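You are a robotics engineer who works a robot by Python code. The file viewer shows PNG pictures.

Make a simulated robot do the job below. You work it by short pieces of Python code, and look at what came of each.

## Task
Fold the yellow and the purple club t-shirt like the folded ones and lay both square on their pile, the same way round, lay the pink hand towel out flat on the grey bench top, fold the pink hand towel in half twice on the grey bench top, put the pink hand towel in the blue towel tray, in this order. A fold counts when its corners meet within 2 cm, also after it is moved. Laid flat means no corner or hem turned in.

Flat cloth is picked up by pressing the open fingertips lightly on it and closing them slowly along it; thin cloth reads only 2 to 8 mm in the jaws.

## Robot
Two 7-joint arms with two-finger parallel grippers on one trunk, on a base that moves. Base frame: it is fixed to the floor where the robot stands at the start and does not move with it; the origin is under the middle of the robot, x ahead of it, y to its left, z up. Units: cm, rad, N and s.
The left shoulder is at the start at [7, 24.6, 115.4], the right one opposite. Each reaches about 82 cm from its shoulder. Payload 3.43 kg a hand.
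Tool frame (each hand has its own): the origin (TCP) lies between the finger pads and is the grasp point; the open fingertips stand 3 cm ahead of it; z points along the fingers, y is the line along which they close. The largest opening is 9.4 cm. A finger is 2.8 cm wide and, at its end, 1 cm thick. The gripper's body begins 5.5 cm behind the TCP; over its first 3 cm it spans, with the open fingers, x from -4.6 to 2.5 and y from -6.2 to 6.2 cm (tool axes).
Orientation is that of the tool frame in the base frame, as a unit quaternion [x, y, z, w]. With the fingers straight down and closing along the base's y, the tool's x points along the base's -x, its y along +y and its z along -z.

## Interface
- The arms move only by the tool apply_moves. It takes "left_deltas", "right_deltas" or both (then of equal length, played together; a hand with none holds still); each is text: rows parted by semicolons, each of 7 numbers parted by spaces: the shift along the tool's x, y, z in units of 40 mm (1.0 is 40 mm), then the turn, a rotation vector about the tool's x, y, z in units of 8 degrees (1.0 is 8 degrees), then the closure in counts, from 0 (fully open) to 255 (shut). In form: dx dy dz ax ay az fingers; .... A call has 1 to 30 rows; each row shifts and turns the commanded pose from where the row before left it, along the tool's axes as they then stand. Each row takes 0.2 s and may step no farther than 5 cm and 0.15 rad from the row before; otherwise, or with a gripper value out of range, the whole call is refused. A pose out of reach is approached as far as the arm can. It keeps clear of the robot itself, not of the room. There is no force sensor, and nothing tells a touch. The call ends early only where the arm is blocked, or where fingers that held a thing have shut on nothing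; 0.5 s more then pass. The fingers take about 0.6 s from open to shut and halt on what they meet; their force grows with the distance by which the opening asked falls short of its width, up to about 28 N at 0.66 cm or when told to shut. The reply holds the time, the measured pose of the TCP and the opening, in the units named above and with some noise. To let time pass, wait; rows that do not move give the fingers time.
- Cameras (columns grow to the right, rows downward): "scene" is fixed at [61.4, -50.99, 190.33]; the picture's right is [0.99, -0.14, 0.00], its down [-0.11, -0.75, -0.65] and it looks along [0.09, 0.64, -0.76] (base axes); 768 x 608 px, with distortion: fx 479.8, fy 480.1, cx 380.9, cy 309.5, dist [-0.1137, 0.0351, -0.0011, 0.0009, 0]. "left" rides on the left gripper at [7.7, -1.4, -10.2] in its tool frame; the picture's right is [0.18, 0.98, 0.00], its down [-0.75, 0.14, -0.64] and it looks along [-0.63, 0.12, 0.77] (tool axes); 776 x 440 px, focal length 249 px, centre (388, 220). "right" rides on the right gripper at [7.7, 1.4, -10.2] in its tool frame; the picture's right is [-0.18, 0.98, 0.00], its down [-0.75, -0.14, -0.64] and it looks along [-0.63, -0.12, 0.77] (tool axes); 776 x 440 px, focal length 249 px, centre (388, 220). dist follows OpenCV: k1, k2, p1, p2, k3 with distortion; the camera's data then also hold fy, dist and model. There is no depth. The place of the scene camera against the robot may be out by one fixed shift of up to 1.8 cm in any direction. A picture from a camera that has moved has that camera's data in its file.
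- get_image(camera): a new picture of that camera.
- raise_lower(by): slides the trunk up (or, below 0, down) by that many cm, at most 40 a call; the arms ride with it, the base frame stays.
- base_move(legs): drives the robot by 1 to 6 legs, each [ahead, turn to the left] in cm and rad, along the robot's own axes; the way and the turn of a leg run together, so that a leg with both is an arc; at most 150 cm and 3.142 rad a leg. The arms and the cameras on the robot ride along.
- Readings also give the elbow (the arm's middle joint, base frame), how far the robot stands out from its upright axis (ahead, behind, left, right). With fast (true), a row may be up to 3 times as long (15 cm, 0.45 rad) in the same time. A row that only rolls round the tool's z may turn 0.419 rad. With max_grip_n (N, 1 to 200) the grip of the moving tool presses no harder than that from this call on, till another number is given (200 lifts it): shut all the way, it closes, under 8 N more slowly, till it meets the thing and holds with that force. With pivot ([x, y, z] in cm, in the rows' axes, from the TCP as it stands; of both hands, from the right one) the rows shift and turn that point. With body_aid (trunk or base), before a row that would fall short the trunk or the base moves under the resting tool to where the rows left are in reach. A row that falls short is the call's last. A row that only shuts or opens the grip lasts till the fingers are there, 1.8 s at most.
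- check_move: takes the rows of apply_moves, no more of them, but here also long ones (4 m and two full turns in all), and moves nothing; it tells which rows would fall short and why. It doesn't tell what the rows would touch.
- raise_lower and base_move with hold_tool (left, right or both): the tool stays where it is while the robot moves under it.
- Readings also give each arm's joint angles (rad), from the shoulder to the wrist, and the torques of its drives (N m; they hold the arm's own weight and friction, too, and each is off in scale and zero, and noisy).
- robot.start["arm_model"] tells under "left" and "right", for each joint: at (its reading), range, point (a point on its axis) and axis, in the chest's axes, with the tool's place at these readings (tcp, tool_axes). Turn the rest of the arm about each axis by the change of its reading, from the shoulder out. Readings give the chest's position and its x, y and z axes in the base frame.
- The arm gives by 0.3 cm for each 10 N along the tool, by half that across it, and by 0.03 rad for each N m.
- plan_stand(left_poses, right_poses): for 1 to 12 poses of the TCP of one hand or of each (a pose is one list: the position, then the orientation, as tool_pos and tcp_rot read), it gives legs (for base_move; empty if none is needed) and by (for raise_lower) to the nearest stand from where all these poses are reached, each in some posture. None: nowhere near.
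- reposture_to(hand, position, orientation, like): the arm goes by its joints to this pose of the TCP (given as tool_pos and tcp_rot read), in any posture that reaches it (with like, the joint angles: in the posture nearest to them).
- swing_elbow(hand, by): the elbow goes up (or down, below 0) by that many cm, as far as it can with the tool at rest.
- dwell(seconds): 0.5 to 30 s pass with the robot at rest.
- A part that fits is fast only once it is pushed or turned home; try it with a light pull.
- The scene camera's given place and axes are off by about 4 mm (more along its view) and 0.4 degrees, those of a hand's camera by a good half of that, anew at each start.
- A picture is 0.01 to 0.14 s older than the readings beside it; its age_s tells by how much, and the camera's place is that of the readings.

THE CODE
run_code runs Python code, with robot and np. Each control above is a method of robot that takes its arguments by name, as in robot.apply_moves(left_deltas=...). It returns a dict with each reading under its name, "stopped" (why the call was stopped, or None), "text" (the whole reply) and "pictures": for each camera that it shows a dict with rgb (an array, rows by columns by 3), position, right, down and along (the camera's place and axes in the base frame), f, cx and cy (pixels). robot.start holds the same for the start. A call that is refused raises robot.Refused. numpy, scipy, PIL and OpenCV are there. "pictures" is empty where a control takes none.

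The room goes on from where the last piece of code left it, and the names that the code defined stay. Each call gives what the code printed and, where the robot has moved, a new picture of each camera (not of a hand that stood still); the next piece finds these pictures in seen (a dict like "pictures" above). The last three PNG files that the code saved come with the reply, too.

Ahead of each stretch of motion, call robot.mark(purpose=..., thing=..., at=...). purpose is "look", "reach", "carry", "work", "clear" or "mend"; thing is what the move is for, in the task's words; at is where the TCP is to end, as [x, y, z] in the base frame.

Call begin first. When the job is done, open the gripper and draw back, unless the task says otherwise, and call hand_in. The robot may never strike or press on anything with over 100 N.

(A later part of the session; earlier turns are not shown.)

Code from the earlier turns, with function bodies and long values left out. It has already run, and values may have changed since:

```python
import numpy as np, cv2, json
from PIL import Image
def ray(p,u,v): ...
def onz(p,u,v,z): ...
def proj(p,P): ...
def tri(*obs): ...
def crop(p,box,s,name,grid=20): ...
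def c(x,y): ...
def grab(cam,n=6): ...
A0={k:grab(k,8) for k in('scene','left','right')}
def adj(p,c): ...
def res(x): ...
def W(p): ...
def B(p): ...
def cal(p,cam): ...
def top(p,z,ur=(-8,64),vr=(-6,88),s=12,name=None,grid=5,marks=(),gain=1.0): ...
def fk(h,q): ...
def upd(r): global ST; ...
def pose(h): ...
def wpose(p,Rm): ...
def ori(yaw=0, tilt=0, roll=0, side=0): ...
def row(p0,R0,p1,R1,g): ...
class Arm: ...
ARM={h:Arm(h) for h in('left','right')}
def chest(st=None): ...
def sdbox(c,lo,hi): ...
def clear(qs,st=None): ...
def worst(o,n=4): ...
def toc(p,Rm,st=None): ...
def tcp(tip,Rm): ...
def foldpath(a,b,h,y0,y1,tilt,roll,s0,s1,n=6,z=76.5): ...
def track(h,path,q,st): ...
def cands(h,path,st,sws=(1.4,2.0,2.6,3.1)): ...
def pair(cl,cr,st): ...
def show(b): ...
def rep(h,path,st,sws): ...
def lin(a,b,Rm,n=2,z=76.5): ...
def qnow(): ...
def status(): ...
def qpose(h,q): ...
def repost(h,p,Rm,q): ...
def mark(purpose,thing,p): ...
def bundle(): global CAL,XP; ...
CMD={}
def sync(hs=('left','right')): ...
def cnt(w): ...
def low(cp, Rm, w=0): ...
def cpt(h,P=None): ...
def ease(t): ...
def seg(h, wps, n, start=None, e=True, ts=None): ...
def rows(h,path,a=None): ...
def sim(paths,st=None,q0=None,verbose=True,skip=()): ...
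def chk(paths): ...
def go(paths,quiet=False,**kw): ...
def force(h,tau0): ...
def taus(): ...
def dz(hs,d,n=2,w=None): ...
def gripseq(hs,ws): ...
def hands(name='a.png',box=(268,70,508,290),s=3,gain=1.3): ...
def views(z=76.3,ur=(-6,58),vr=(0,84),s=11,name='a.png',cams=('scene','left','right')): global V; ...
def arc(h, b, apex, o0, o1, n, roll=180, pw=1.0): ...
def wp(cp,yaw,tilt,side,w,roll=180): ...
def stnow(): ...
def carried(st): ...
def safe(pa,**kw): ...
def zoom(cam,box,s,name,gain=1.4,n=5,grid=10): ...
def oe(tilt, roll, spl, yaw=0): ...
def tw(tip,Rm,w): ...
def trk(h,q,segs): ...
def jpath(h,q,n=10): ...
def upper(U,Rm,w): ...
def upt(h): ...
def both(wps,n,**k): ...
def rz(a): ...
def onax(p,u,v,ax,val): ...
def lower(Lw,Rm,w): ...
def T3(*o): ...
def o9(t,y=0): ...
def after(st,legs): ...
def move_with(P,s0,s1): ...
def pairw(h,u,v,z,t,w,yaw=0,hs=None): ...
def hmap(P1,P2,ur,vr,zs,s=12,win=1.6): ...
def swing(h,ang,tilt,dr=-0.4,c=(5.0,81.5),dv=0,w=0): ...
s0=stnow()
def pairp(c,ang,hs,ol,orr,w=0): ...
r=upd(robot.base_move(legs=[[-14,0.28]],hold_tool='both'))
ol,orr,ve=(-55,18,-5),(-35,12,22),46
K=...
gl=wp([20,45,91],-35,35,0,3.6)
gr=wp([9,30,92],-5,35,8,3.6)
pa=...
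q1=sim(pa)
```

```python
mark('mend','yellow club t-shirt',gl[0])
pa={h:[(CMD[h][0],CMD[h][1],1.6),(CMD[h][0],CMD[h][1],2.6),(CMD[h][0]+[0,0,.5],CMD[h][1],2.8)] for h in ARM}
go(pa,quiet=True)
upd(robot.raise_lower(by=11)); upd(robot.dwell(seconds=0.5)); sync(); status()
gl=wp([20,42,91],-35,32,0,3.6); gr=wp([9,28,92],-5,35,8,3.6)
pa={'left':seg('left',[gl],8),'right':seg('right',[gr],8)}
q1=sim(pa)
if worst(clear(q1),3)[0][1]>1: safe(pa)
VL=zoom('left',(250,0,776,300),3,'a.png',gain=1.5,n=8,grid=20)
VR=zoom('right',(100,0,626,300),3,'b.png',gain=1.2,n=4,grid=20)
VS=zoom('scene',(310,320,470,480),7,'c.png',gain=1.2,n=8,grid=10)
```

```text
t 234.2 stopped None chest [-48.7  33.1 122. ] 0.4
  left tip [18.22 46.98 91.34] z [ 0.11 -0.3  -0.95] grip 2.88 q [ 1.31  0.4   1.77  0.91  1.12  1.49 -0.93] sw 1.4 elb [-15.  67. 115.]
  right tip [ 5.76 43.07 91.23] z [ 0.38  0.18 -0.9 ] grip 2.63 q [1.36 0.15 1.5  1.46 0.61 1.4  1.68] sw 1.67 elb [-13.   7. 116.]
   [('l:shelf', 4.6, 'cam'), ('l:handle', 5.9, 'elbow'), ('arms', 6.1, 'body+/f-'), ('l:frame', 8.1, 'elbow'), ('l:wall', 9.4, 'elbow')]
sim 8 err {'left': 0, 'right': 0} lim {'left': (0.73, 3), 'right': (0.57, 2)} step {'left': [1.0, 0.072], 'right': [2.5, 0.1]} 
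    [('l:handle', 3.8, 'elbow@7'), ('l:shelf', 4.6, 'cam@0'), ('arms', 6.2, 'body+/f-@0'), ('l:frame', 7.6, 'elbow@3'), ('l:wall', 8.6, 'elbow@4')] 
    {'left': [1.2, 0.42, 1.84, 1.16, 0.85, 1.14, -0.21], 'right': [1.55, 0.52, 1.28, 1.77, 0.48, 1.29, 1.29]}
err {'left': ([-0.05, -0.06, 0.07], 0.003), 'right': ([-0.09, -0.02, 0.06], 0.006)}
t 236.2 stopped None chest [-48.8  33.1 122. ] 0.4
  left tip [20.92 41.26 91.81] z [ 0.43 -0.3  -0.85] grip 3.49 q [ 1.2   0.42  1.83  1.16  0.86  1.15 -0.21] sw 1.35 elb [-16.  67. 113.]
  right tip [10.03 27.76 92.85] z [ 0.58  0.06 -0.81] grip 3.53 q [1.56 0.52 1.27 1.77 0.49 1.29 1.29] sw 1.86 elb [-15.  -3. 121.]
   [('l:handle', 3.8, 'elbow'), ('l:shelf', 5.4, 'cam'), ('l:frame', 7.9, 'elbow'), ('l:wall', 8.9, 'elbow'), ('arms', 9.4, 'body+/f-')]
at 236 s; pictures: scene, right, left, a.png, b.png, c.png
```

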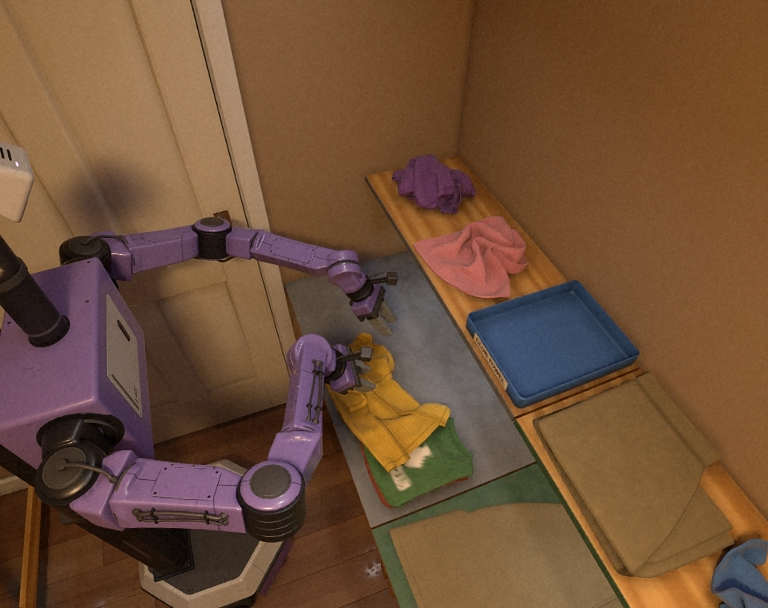

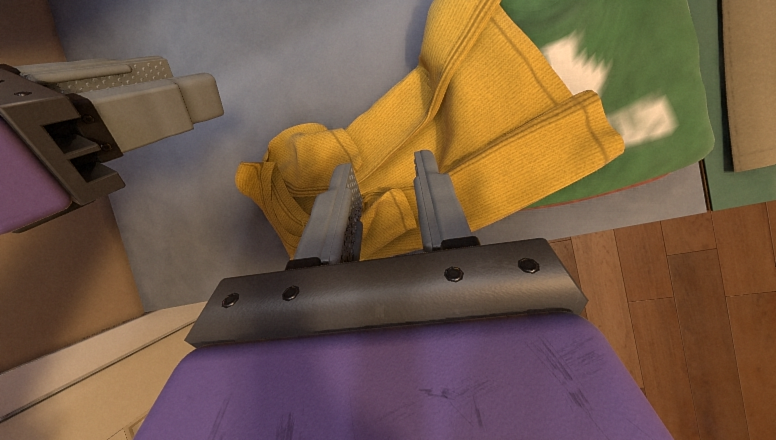

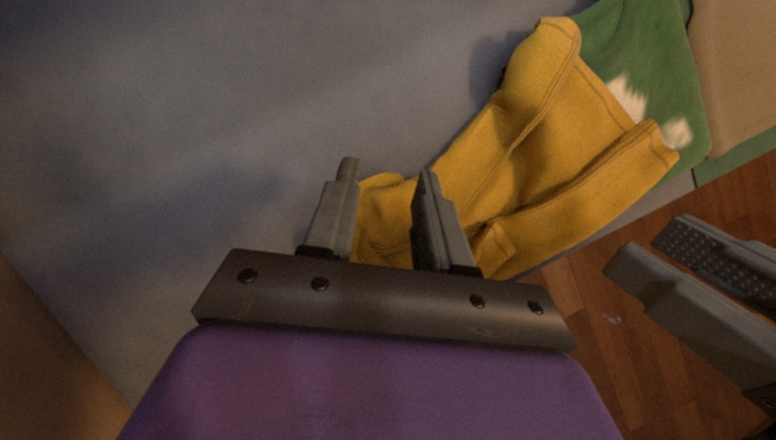

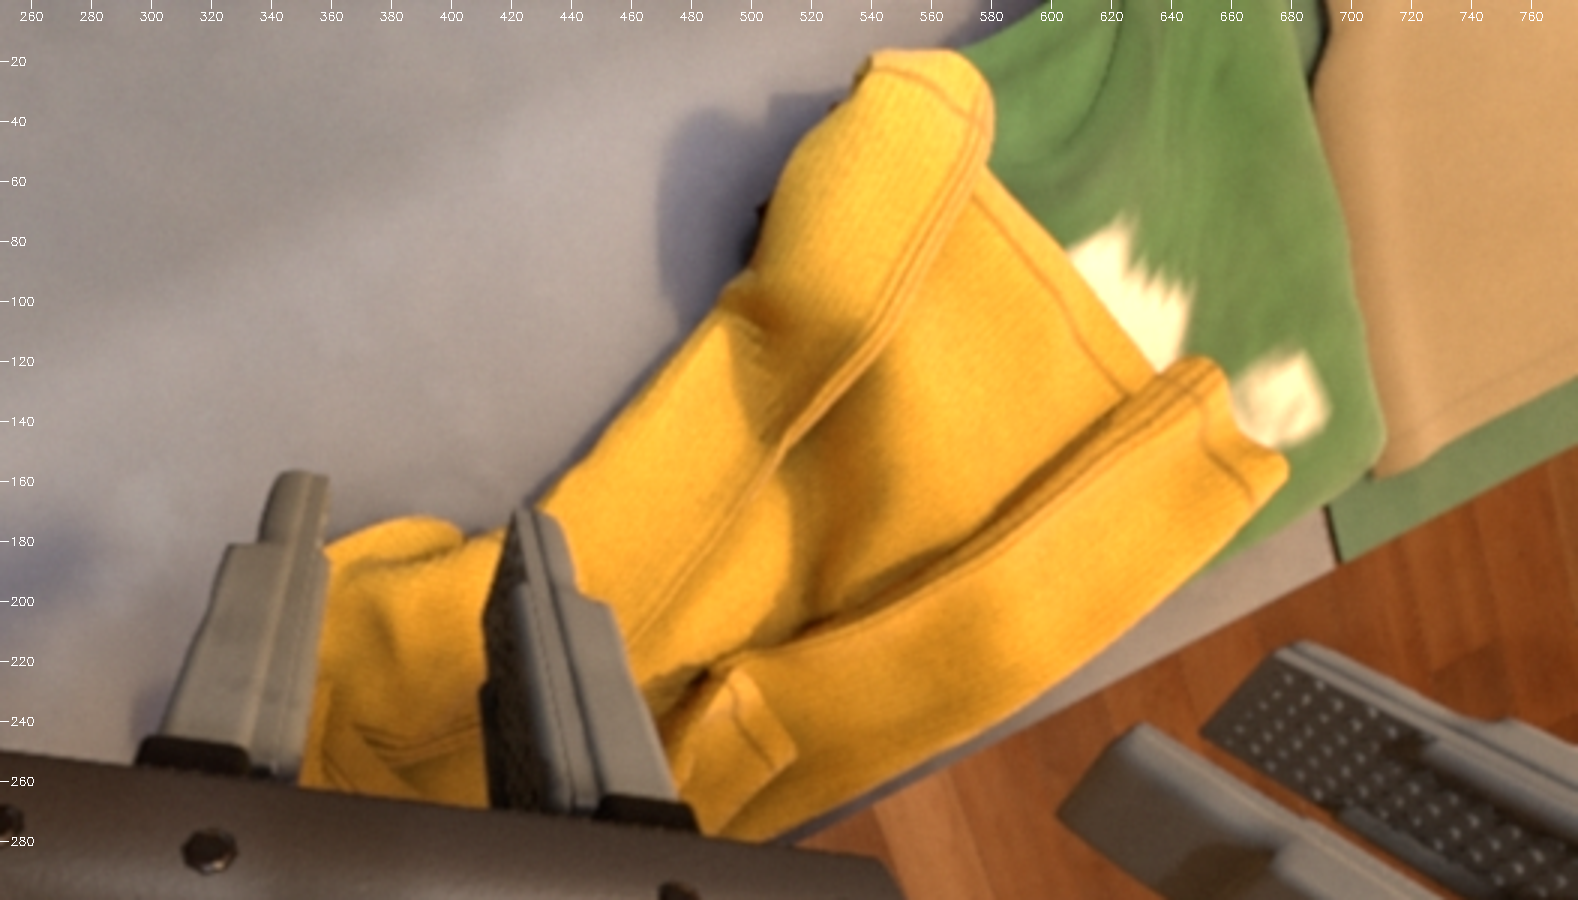

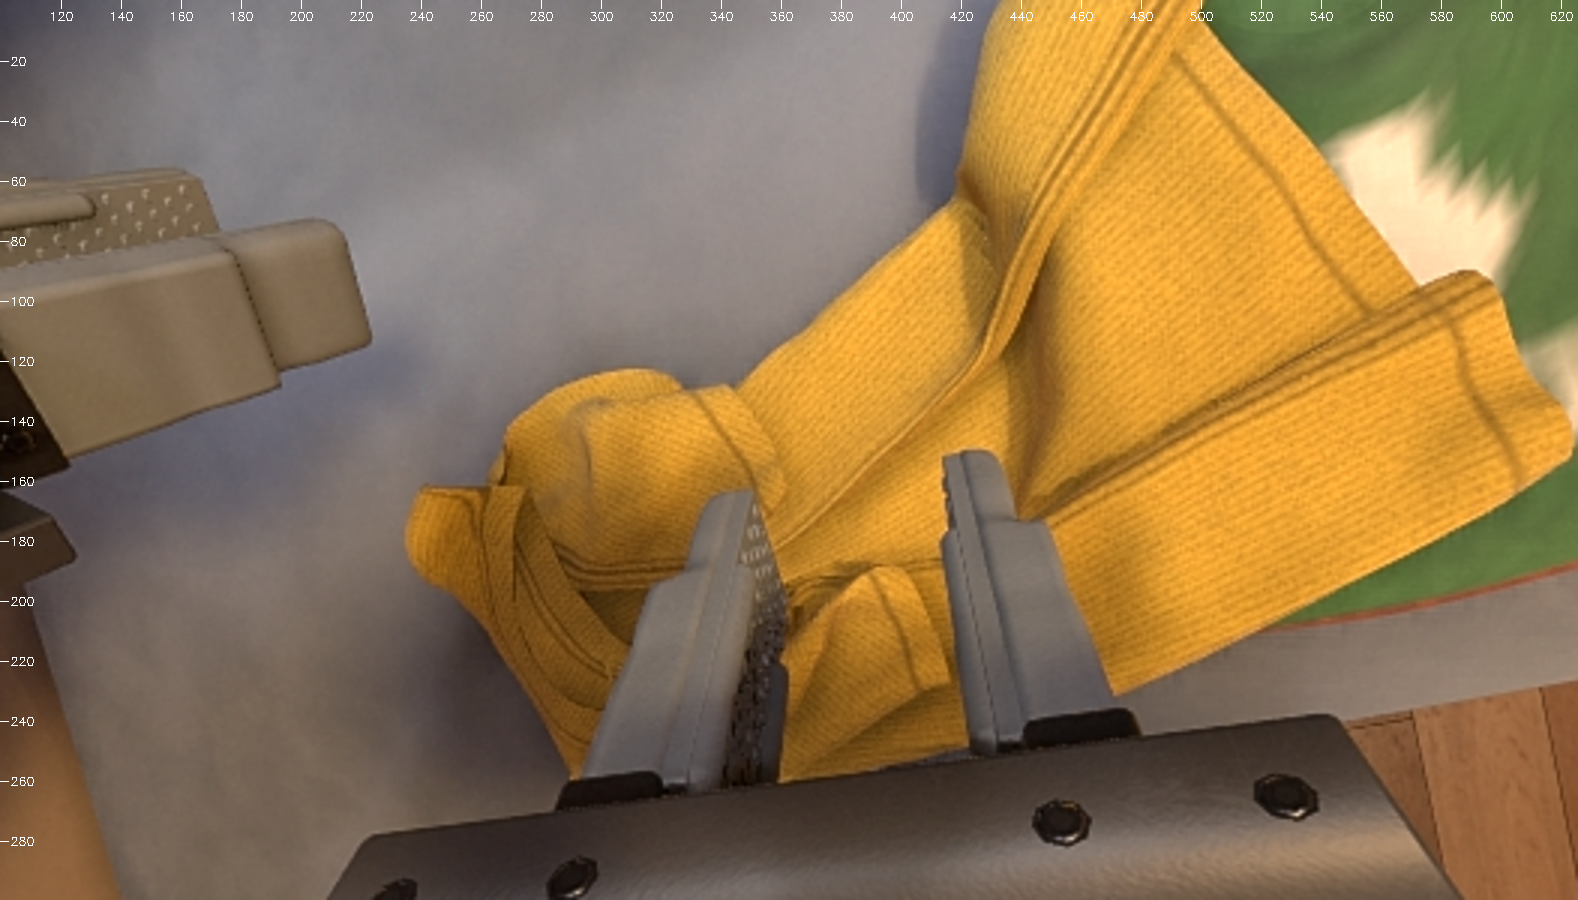

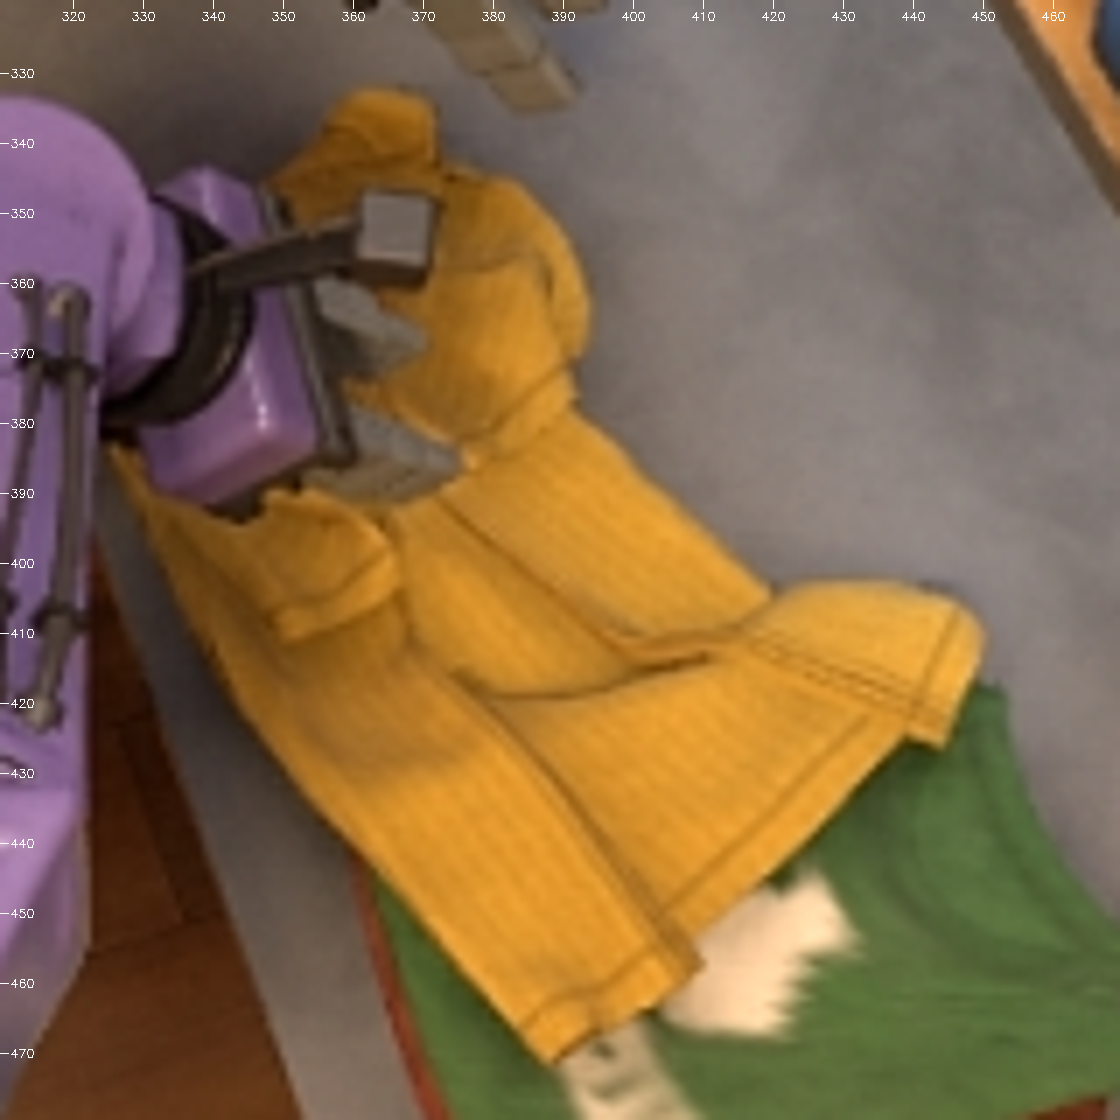

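```python
print('near cuff top',T3((VS,365.5,397.5),(VR,396,189),(VL,496,223)))
print('near cuff low',T3((VS,350,411.5),(VR,417,228),(VL,515,250)))
print('near cuff stitch top',T3((VS,363,396),(VR,391,189),(VL,493,224)))
print('far cuff outer',T3((VS,391,377.5),(VR,343,128)))
print('far cuff mid',T3((VS,378,386),(VR,362,160)))
print('far stitch outer',T3((VS,389.5,372),(VR,332,130)))
print('far hump',T3((VS,385,356),(VR,292,134)))
print('neck far',T3((VS,372,343),(VR,274,162)))
print('hem far',T3((VS,444,426),(VL,580,50)),'hem near',T3((VS,409.5,457),(VL,656,122),(VR,597,92)))
VR=zoom('right',(260,110,450,270),7,'a.png',gain=1.2,n=6,grid=10)
```

```text
near cuff top (array([10. , 30.3, 79.2]), [0.43, 0.45, 0.21])
near cuff low (array([ 5. , 28.8, 77.8]), [0.18, 0.22, 0.22])
near cuff stitch top (array([ 9.9, 30.8, 79.3]), [0.71, 0.44, 0.36])
far cuff outer (array([18.6, 34.4, 78.6]), [0.07, 0.07])
far cuff mid (array([14.3, 33.1, 78.8]), [0.02, 0.02])
far stitch outer (array([18.5, 35.4, 79.8]), [0.04, 0.04])
far hump (array([18.7, 39.3, 82.1]), [0.02, 0.02])
neck far (array([19.4, 50.7, 71.9]), [0.84, 0.84])
hem far (array([24.4, 15.3, 80.7]), [0.64, 0.64]) hem near (array([13.5, 10.5, 81.8]), [0.25, 0.28, 0.17])
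at 236 s; pictures: a.png
```

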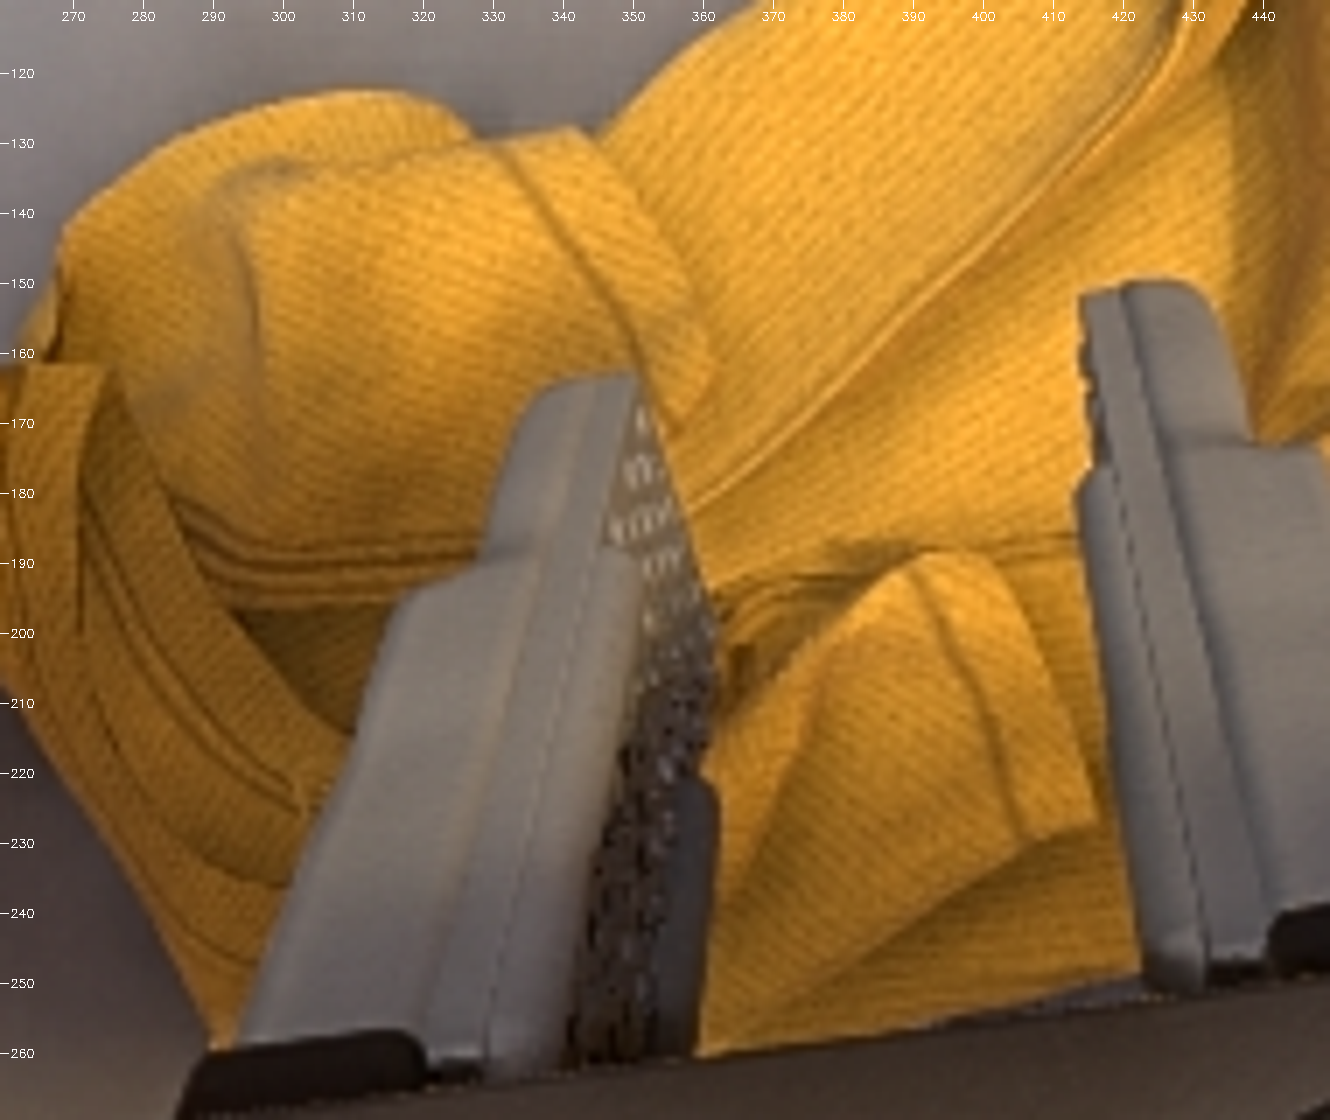

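```python
print('bump top',T3((VS,371.5,335),(VR,241,162)))
print('bump left',T3((VS,361,332.5),(VR,235,183)))
print('neck tip',T3((VS,372,344),(VR,262,163)), T3((VS,371,349),(VR,274,162)))
pa_=cal(A0['scene'],'scene'); a=top(pa_,76.2,(-6,60),(5,84),13,'a.png',gain=1.2)
a=top(VS,79,(-4,30),(0,56),18,grid=5,gain=1.2); b=top(VR,79,(-4,30),(0,56),18,grid=5,gain=1.2)
Image.fromarray(np.vstack([a,b])).save('b.png')
```

```text
bump top (array([18.3, 48.8, 79.9]), [0.07, 0.07])
bump left (array([16.1, 51.3, 79.3]), [0.17, 0.17])
neck tip (array([17.3, 45.7, 80.1]), [0.06, 0.06]) (array([15.2, 40.1, 85.8]), [0.24, 0.24])
at 236 s; pictures: a.png, b.png
```

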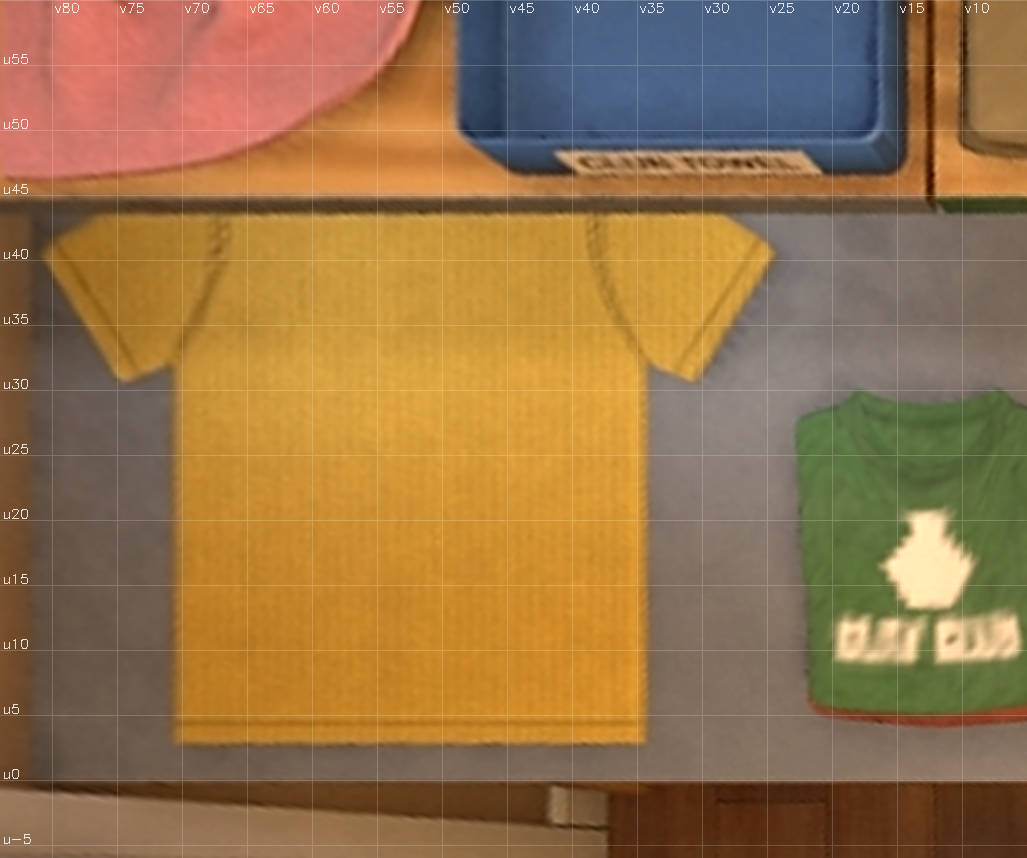

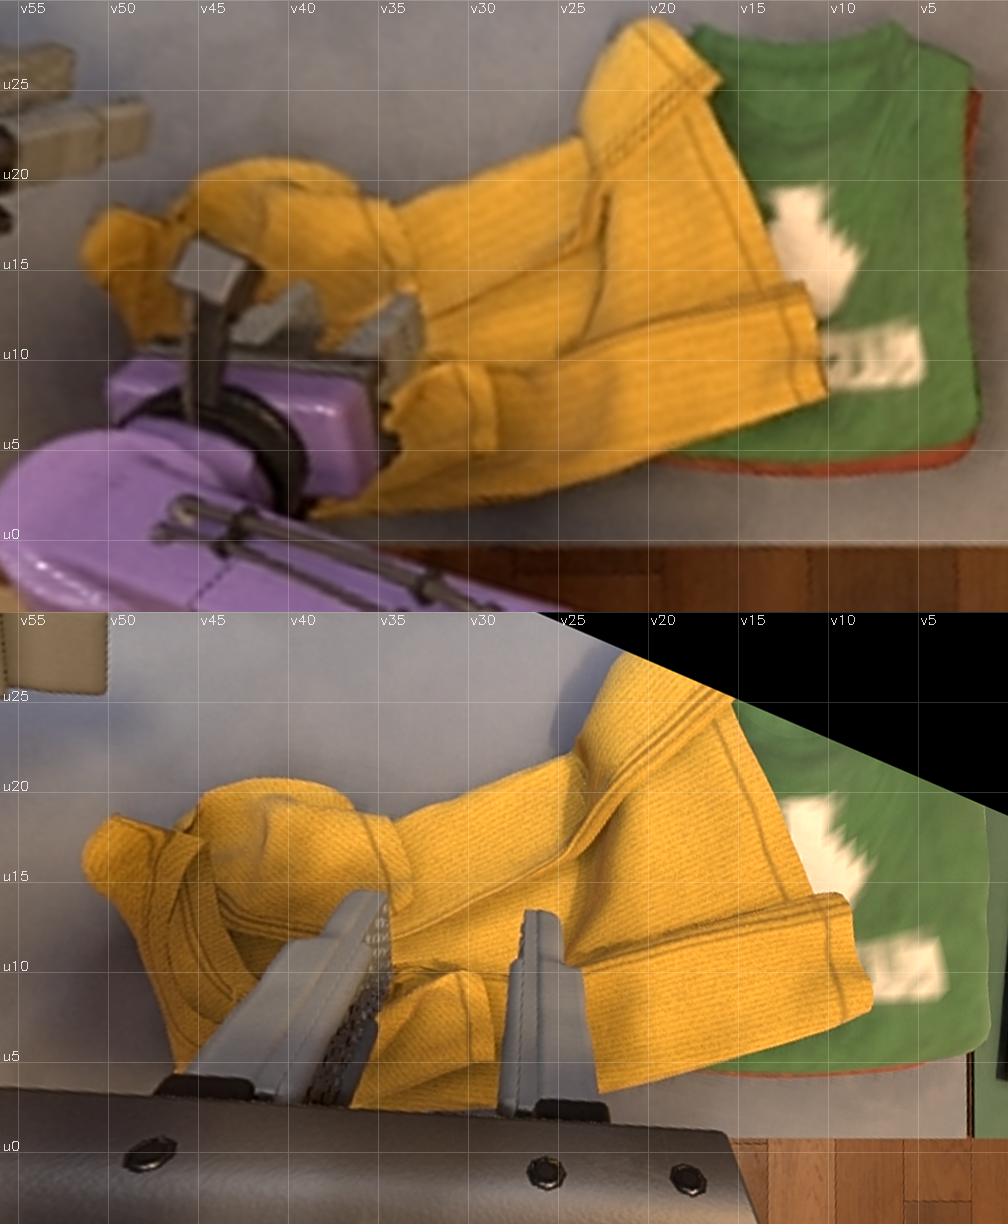

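```python
s0=stnow()
GL=np.array([11.0,45.6,77.8]); GRr=np.array([12.3,11.6,80.6])
for zc in (122,114,110):
  sA=(*s0[:3],zc); cs=carried(sA)
  pa={'left':seg('left',[wp(GL+[0,0,7],15,24,0,7),wp(GL,20,20,0,7)],14,start=cs['left']),'right':seg('right',[wp(GRr+[0,0,6],68,22,0,4.2),wp(GRr,75,20,0,4.2)],14,start=cs['right'])}
  print('chest',zc,{h:cpt(h,cs[h][:2]).round(1).tolist() for h in ARM}); q1=sim(pa,sA,qnow())
  pb={'left':seg('left',[wp([14,45.6,82],12,26,0,0),wp([25,44,81],-12,50,0,0)],10,start=pa['left'][-1]),'right':seg('right',[wp([10,11.6,86],70,20,0,0),wp([3,14,88],50,20,0,0)],10,start=pa['right'][-1])}
  q2=sim(pb,sA,q1)
  s1=after(sA,[[18,0.09]])
  pc={'left':seg('left',[wp([49,44,79],-18,58,0,0)],16,start=move_with(pb['left'][-1],sA,s1)),'right':seg('right',[wp([-2,26,87],45,12,5,0),wp([-3,44,84],35,10,12,0),wp([2,59,78],30,12,15,0)],16,start=pb['right'][-1])}
  q3=sim(pc,s1,q2)
```

```text
chest 122 {'left': [20.0, 42.0, 91.0], 'right': [9.0, 28.0, 92.0]}
sim 14 err {'left': 0, 'right': 0} lim {'left': (0.74, 3), 'right': (0.73, 4)} step {'left': [1.9, 0.113], 'right': [2.3, 0.15]} 
    [('l:handle', 0.4, 'elbow@6'), ('l:wall', 5.0, 'elbow@5'), ('l:frame', 5.4, 'elbow@5'), ('l:shelf', 6.0, 'cam@0'), ('r:pile', 7.8, 'body+@13')] 
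    {'left': [1.02, 0.39, 1.72, 1.24, 0.34, 1.46, 0.88], 'right': [1.39, 0.63, 1.23, 1.11, 1.69, 1.04, -1.27]}
sim 10 err {'left': 0, 'right': 0} lim {'left': (0.71, 2), 'right': (0.67, 4)} step {'left': [1.8, 0.109], 'right': [1.8, 0.071]} 
    [('l:handle', 2.2, 'elbow@4'), ('l:frame', 8.5, 'elbow@2'), ('r:pile', 8.8, 'body+@0'), ('l:wall', 8.9, 'elbow@4'), ('l:bench', 9.2, 'body+@9')] 
    {'left': [0.99, 0.3, 1.8, 0.94, 0.29, 0.64, 0.69], 'right': [1.66, 0.94, 1.09, 1.84, 1.24, 0.96, -0.21]}
sim 16 err {'left': 6.32, 'right': 1.28} lim {'left': (0.1, 4), 'right': (0.0, 3)} step {'left': [0.8, 0.02], 'right': [3.9, 0.046]} 
    [('arms', -3.5, 'fa0/wrist@15'), ('r:chest', -2.7, 'elbow@13'), ('l:bench', 2.5, 'body-@11'), ('l:handle', 4.3, 'elbow@0'), ('l:shelf', 6.4, 'wrist@0')] 
    {'left': [1.0, -0.14, 1.82, 0.17, 1.83, 0.15, -0.78], 'right': [0.29, -0.33, 2.19, 1.29, -0.36, 1.68, 0.09]}
chest 114 {'left': [20.0, 42.0, 83.0], 'right': [9.0, 28.0, 84.0]}
sim 14 err {'left': 0, 'right': 0} lim {'left': (0.74, 3), 'right': (0.72, 4)} step {'left': [2.1, 0.115], 'right': [2.3, 0.151]} 
    [('l:handle', -2.4, 'elbow@5'), ('l:wall', 4.5, 'elbow@5'), ('l:frame', 4.7, 'elbow@6'), ('r:pile', 7.8, 'body+@13'), ('l:bench', 9.1, 'body-@13')] 
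    {'left': [1.16, 0.47, 1.71, 1.41, 0.39, 1.64, 0.84], 'right': [1.55, 0.72, 1.23, 1.27, 1.63, 1.17, -1.21]}
sim 10 err {'left': 0, 'right': 0} lim {'left': (0.76, 3), 'right': (0.6, 4)} step {'left': [1.8, 0.109], 'right': [1.8, 0.071]} 
    [('l:handle', 0.1, 'elbow@4'), ('l:frame', 6.5, 'elbow@4'), ('l:wall', 7.0, 'elbow@4'), ('r:pile', 8.8, 'body+@0'), ('l:bench', 9.2, 'body-@9')] 
    {'left': [1.1, 0.42, 1.81, 1.17, 0.34, 0.84, 0.6], 'right': [1.8, 1.0, 1.17, 1.92, 1.29, 1.15, -0.29]}
sim 16 err {'left': 1.22, 'right': 3.68} lim {'left': (0.01, 4), 'right': (0.0, 2)} step {'left': [0.8, 0.02], 'right': [3.9, 0.046]} 
    [('arms', -6.6, 'elbow/wrist@15'), ('r:chest', -2.4, 'elbow@14'), ('l:handle', 2.1, 'elbow@0'), ('l:frame', 3.7, 'elbow@0'), ('l:bench', 5.0, 'body-@15')] 
    {'left': [1.18, -0.22, 1.8, 0.04, 1.67, 0.27, -0.62], 'right': [0.28, -0.4, 2.24, 1.45, -0.56, 1.99, -0.07]}
chest 110 {'left': [20.0, 42.0, 79.0], 'right': [9.0, 28.0, 80.0]}
sim 14 err {'left': 0, 'right': 0} lim {'left': (0.74, 3), 'right': (0.7, 4)} step {'left': [2.1, 0.113], 'right': [2.5, 0.15]} 
    [('l:handle', -2.7, 'elbow@6'), ('l:wall', 4.2, 'elbow@6'), ('l:frame', 4.3, 'elbow@6'), ('r:pile', 6.5, 'body+@0'), ('l:bench', 9.1, 'body-@13')] 
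    {'left': [1.24, 0.49, 1.7, 1.46, 0.42, 1.71, 0.81], 'right': [1.62, 0.75, 1.26, 1.32, 1.6, 1.25, -1.2]}
sim 10 err {'left': 0, 'right': 0} lim {'left': (0.75, 3), 'right': (0.59, 4)} step {'left': [1.8, 0.109], 'right': [1.8, 0.071]} 
    [('l:handle', -0.5, 'elbow@4'), ('l:frame', 5.8, 'elbow@4'), ('l:wall', 6.4, 'elbow@4'), ('r:pile', 8.8, 'body+@0'), ('l:bench', 9.2, 'body-@9')] 
    {'left': [1.15, 0.45, 1.81, 1.25, 0.37, 0.93, 0.56], 'right': [1.85, 1.02, 1.22, 1.93, 1.32, 1.26, -0.34]}
sim 16 err {'left': 0.01, 'right': 4.07} lim {'left': (0.43, 2), 'right': (0.0, 3)} step {'left': [0.8, 0.02], 'right': [3.9, 0.046]} 
    [('arms', -4.4, 'elbow/wrist@15'), ('r:chest', 0.9, 'elbow@15'), ('l:handle', 1.8, 'elbow@0'), ('l:frame', 2.7, 'elbow@0'), ('r:pile', 4.2, 'elbow@8')] 
    {'left': [1.17, 0.03, 1.87, 0.54, 0.81, 0.43, 0.13], 'right': [0.42, -0.36, 2.18, 1.51, -0.48, 2.11, -0.02]}
at 236 s; pictures: none, as the robot has not moved
```

```python
def swung(h,sw,q=None,st=None):
    q=qnow()[h] if q is None else q; p,Rm,P,A_=ARM[h].fk(q); s_=ARM[h].swivel(P); z0=P[3][2]
    for x in np.linspace(s_,sw,8)[1:]: q,e=ARM[h].ik(p,Rm,q,x,60)
    return q,round(float(ARM[h].fk(q)[2][3][2]-z0),1),round(e,2)
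for sw in (2.1,2.4):
  ql,by,e=swung('left',sw); print('swing',by,e,ql.round(2))
  sA=(*s0[:3],113); cs=carried(sA); q0_={'left':ql,'right':qnow()['right']}
  pa={'left':seg('left',[wp([14,44.5,84],-10,24,0,7),wp(GL,5,20,0,7)],10,start=cs['left']),'right':seg('right',[wp([-2,16,90],0,25,8,4)],10,start=cs['right'])}
  q1=sim(pa,sA,q0_)
  pb={'left':seg('left',[wp([13,48,81],3,26,0,0),wp([24,56,80],-5,45,0,0)],10,start=pa['left'][-1])}
  q2=sim(pb,sA,q1)
  s1=after(sA,[[18,0.0]])
  pc={'left':seg('left',[wp([46,52,79.5],-12,52,0,0),wp([47.5,45,79],-18,55,0,0)],8,start=move_with(pb['left'][-1],sA,s1))}
  q3=sim(pc,s1,q2)
```

```text
swing 10.4 0.0 [ 1.67  0.36  1.03  1.16  1.62  0.7  -0.03]
sim 10 err {'left': 0, 'right': 0} lim {'left': (0.71, 2), 'right': (0.25, 4)} step {'left': [1.9, 0.11], 'right': [2.3, 0.027]} 
    [('l:handle', 6.2, 'elbow@0'), ('l:frame', 8.1, 'elbow@2'), ('l:bench', 9.1, 'body-@9'), ('r:pile', 9.3, 'body+@0'), ('l:wall', 9.5, 'elbow@2')] 
    {'left': [1.83, 0.31, 0.77, 1.46, 1.32, 0.9, 1.04], 'right': [1.77, 1.11, 1.27, 2.27, 0.81, 1.35, 0.92]}
sim 10 err {'left': 0} lim {'left': (0.73, 2)} step {'left': [2.2, 0.063]} 
    [('l:handle', 4.2, 'elbow@9'), ('l:frame', 5.6, 'elbow@8'), ('l:wall', 6.6, 'elbow@8'), ('l:bench', 8.9, 'body-@9'), ('l:shelf', 11.9, 'cam@9')] 
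    {'left': [1.75, 0.47, 0.73, 1.26, 0.89, 0.43, 1.23]}
sim 8 err {'left': 0} lim {'left': (0.63, 2)} step {'left': [2.0, 0.056]} 
    [('l:shelf', 4.8, 'fa3@0'), ('l:frame', 6.1, 'elbow@0'), ('l:bench', 6.4, 'body+@7'), ('l:wall', 7.0, 'elbow@0'), ('l:handle', 7.3, 'ua2@0')] 
    {'left': [1.51, 0.23, 0.87, 0.87, 0.75, 0.2, 1.29]}
swing 13.9 0.0 [ 1.81  0.25  0.74  1.16  2.02  0.53 -0.1 ]
sim 10 err {'left': 0, 'right': 0} lim {'left': (0.37, 2), 'right': (0.25, 4)} step {'left': [1.9, 0.11], 'right': [2.3, 0.027]} 
    [('l:bench', 9.1, 'body-@9'), ('r:pile', 9.3, 'body+@0'), ('l:shelf', 9.9, 'cam@0'), ('arms', 10.0, 'body+/f-@0'), ('l:handle', 10.9, 'elbow@0')] 
    {'left': [2.05, -0.03, 0.34, 1.46, 2.02, 0.5, 0.98], 'right': [1.77, 1.11, 1.27, 2.27, 0.81, 1.35, 0.92]}
sim 10 err {'left': 0.01} lim {'left': (0.12, 2)} step {'left': [2.2, 0.063]} 
    [('l:bench', 8.9, 'body+@9'), ('l:shelf', 11.9, 'cam@9'), ('l:chest', 15.4, 'elbow@6'), ('l:handle', 16.4, 'ua1@0'), ('l:wall', 18.1, 'sh@2')] 
    {'left': [1.9, -0.26, -0.31, 1.26, 2.23, -0.32, 1.36]}
sim 8 err {'left': 0} lim {'left': (0.08, 2)} step {'left': [2.0, 0.056]} 
    [('l:shelf', 4.1, 'fa3@0'), ('l:bench', 6.4, 'body+@7'), ('r:shelf', 8.3, 'cam@0'), ('r:tray', 9.6, 'cam@0'), ('l:handle', 12.1, 'sh@0')] 
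    {'left': [1.66, -0.32, -0.36, 0.87, 2.37, -0.37, 1.24]}
at 236 s; pictures: none, as the robot has not moved
```

```python
mark('mend','yellow club t-shirt',GL+[0,0,2.5])
upd(robot.swing_elbow(hand='left',by=10.5)); 
pa={'left':seg('left',[wp(GL+[0,0,9.3],5,20,0,7)],9),'right':seg('right',[wp([1,19,98],5,25,8,4)],9)}
q1=sim(pa); safe(pa)
VL=zoom('left',(250,40,560,260),4,'a.png',gain=1.5,n=8,grid=20)
VR=zoom('right',(60,0,560,280),3,'b.png',gain=1.2,n=4,grid=20)
```

```text
sim 9 err {'left': 0, 'right': 0} lim {'left': (0.75, 2), 'right': (0.39, 4)} step {'left': [1.4, 0.107], 'right': [1.9, 0.039]} 
    [('l:shelf', 5.7, 'cam@0'), ('l:frame', 8.2, 'elbow@2'), ('l:wall', 9.8, 'elbow@2'), ('arms', 9.8, 'body+/f-@0'), ('l:handle', 12.3, 'elbow@0')] 
    {'left': [1.8, 0.35, 0.84, 1.47, 1.25, 0.95, 1.02], 'right': [1.72, 0.96, 1.3, 2.13, 0.85, 1.28, 0.86]}
err {'left': ([-0.04, -0.03, 0.03], 0.006), 'right': ([-0.08, 0.06, 0.12], 0.006)}
t 240.1 stopped None chest [-48.8  33.1 122. ] 0.4
  left tip [12.25 45.68 87.61] z [ 0.34  0.03 -0.94] grip 7.08 q [1.81 0.34 0.82 1.47 1.28 0.94 1.01] sw 2.3 elb [-14.  66. 127.]
  right tip [ 2.19 19.08 98.71] z [ 0.41  0.16 -0.9 ] grip 4.13 q [1.73 0.96 1.3  2.13 0.85 1.3  0.87] sw 1.77 elb [-23. -13. 124.]
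   [('l:frame', 9.0, 'elbow'), ('l:wall', 10.5, 'elbow'), ('l:shelf', 12.7, 'cam'), ('l:handle', 15.8, 'elbow'), ('arms', 17.3, 'wrist/body-')]
at 240 s; pictures: scene, right, left, a.png, b.png
```

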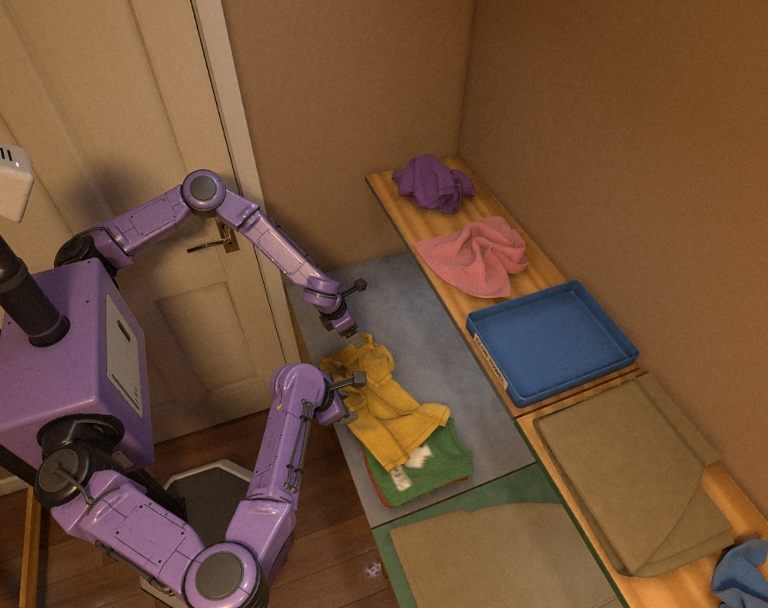

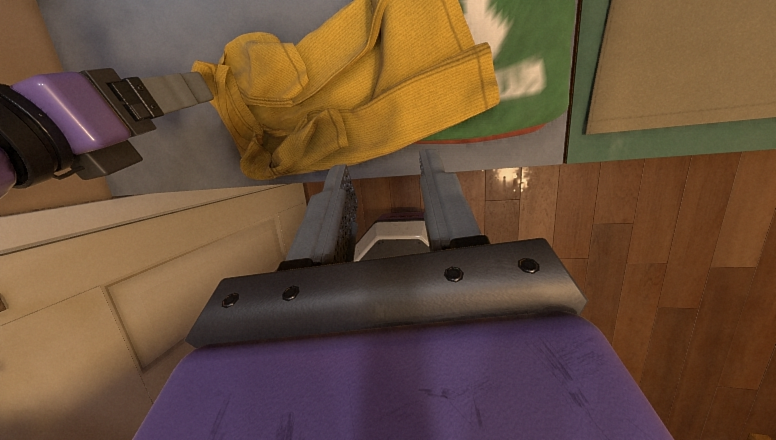

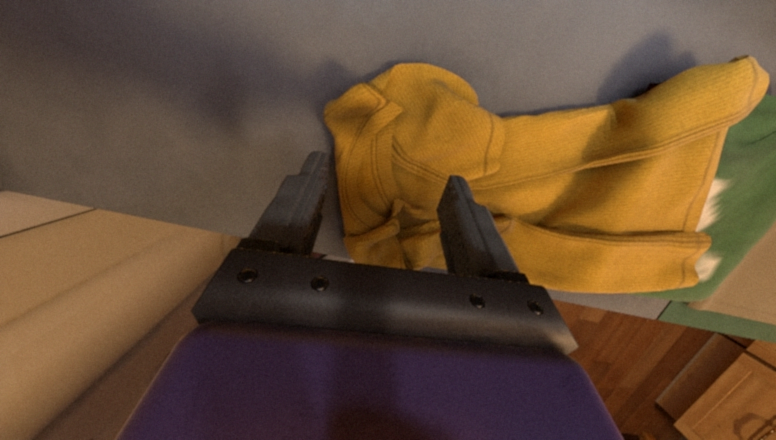

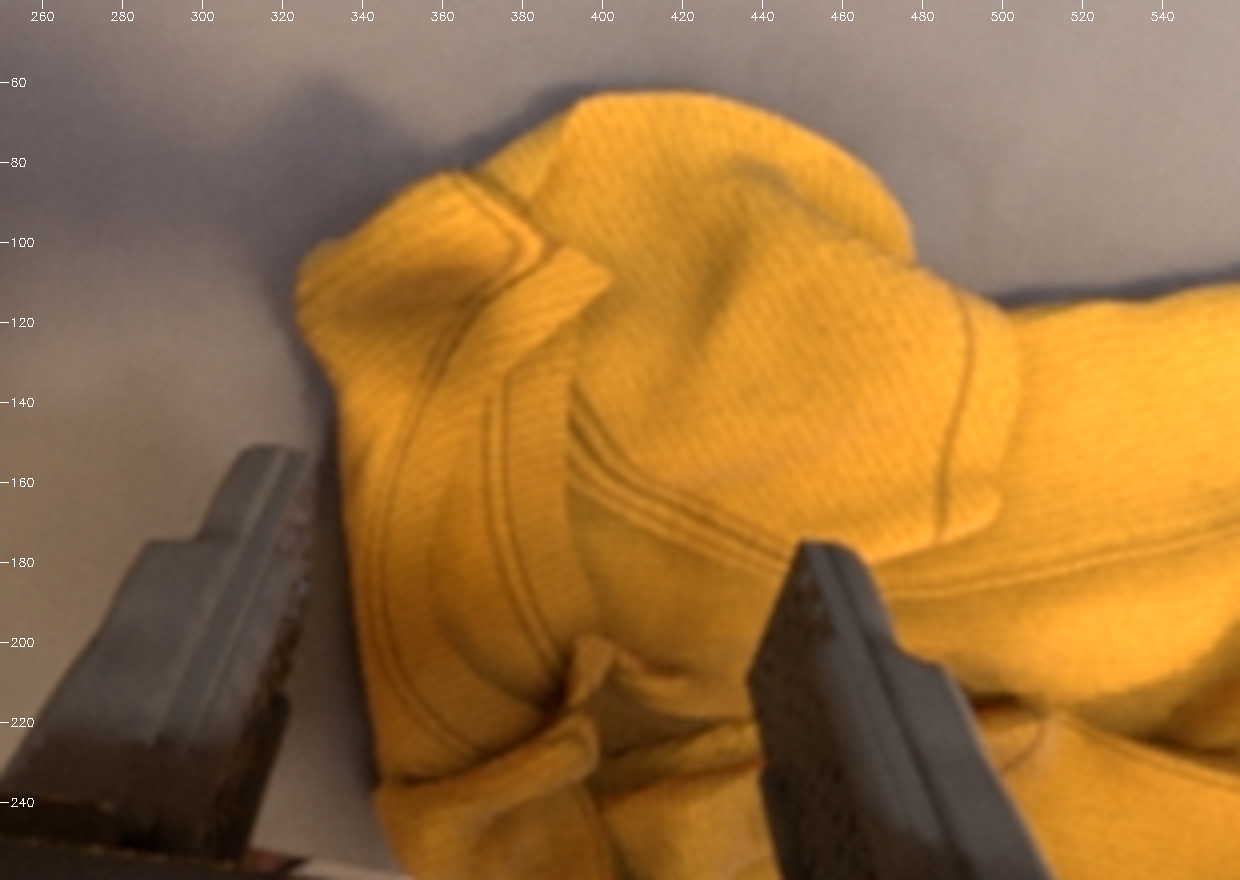

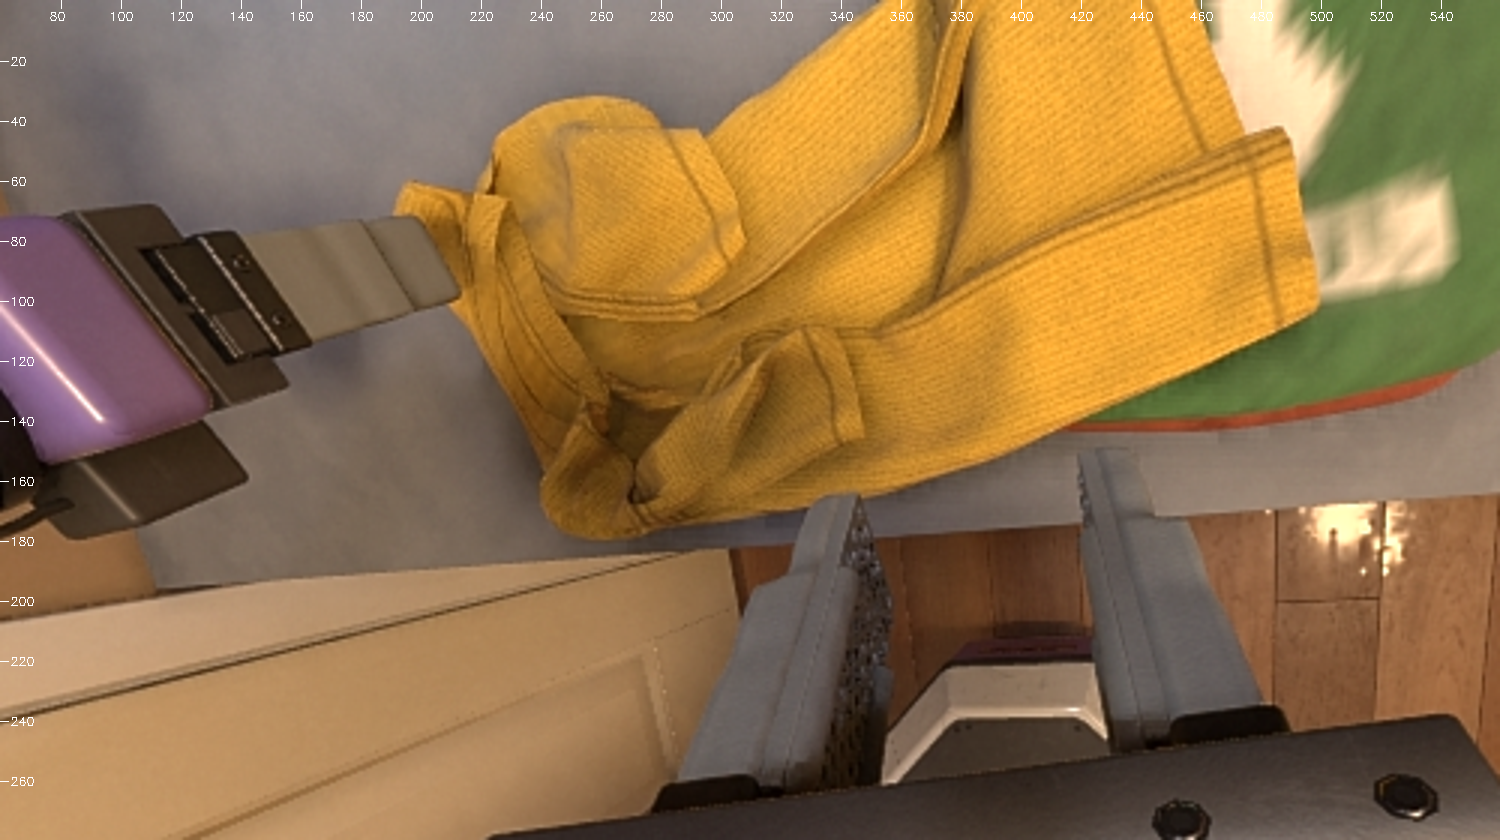

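```python
print('band a',T3((VL,392,140),(VR,238,88)))
print('band b',T3((VL,393,170),(VR,249,106)))
print('neck tip',T3((VL,402,108),(VR,227,65)))
print('band end',T3((VL,397,199),(VR,261,126)))
print('bump',T3((VL,362,82),(VR,196,60)))
for z in (77,78,79): print(z,[B(onz(VL,*x,z)).round(1)[:2].tolist() for x in [(392,165),(374,165),(358,180),(344,175),(337,175),(420,175)]],[B(onz(VR,*x,z)).round(1)[:2].tolist() for x in [(247,103),(240,107),(228,112),(222,117),(270,104)]])
```

```text
band a (array([14.6, 45. , 77.6]), [0.17, 0.17])
band b (array([11.9, 44. , 77.4]), [0.28, 0.28])
neck tip (array([17.4, 44.9, 78.8]), [0.11, 0.11])
band end (array([ 9. , 42.8, 77.3]), [0.21, 0.21])
bump (array([18.3, 48.7, 80. ]), [0.1, 0.1])
77 [[12.1, 44.3], [11.6, 46.1], [9.7, 47.3], [9.9, 48.8], [9.7, 49.5], [11.8, 41.2]] [[12.7, 44.5], [12.3, 45.9], [11.9, 48.2], [11.3, 49.6], [12.1, 40.6]]
78 [[12.2, 44.4], [11.7, 46.1], [9.9, 47.3], [10.1, 48.8], [9.9, 49.4], [11.9, 41.4]] [[12.5, 43.7], [12.1, 45.0], [11.7, 47.3], [11.1, 48.6], [11.9, 39.9]]
79 [[12.3, 44.5], [11.9, 46.2], [10.1, 47.3], [10.3, 48.7], [10.1, 49.3], [12.0, 41.7]] [[12.2, 42.9], [11.9, 44.2], [11.4, 46.4], [10.9, 47.7], [11.6, 39.2]]
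at 240 s; pictures: none, as the robot has not moved
```

```python
upd(robot.raise_lower(by=-7)); upd(robot.dwell(seconds=0.5)); sync()
GL=np.array([10.3,45.2,76.8])
p1=seg('left',[wp(GL+[0,0,1.6],14,19,0,4.7),wp(GL,17,18,0,4.7)],4)
p2=[wp(GL+[0,-0.5*(4.7-w)/4.2,0],17,18,0,w if w>.5 else 0) for w in (4,3.3,2.6,1.9,1.2,.5,.5)]
p3=seg('left',[wp([11.5,47,81],14,22,0,0),wp([15,53,83],8,30,0,0)],6,start=p2[-1])
pa={'left':p1+p2+p3}; sim(pa); safe(pa)
VL=zoom('left',(200,0,776,300),2.5,'a.png',gain=1.5,n=4,grid=20)
```

```text
sim 17 err {'left': 0} lim {'left': (0.66, 2)} step {'left': [2.4, 0.077]} 
    [('l:frame', 6.0, 'elbow@16'), ('l:wall', 6.8, 'elbow@16'), ('l:bench', 8.2, 'body-@4'), ('l:handle', 9.6, 'elbow@16'), ('l:shelf', 13.2, 'cam@16')] 
    {'left': [1.9, 0.47, 0.73, 1.53, 1.1, 0.83, 1.17]}
err {'left': ([0.0, 0.03, -0.05], 0.003)}
t 252.4 stopped None chest [-48.8  33.1 115. ] 0.4
  left tip [16.21 53.19 83.65] z [ 0.5   0.07 -0.87] grip 0.34 q [1.9  0.48 0.74 1.53 1.08 0.84 1.17] sw 2.3 elb [-16.  70. 122.]
  right tip [ 2.21 19.06 91.75] z [ 0.41  0.16 -0.9 ] grip 4.13 q [1.72 0.96 1.31 2.13 0.84 1.3  0.86] sw 1.76 elb [-23. -13. 117.]
   [('l:frame', 5.8, 'elbow'), ('l:wall', 6.5, 'elbow'), ('l:handle', 9.3, 'elbow'), ('l:shelf', 13.3, 'cam'), ('l:bench', 13.5, 'body-')]
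at 253 s; pictures: scene, right, left, a.png
```

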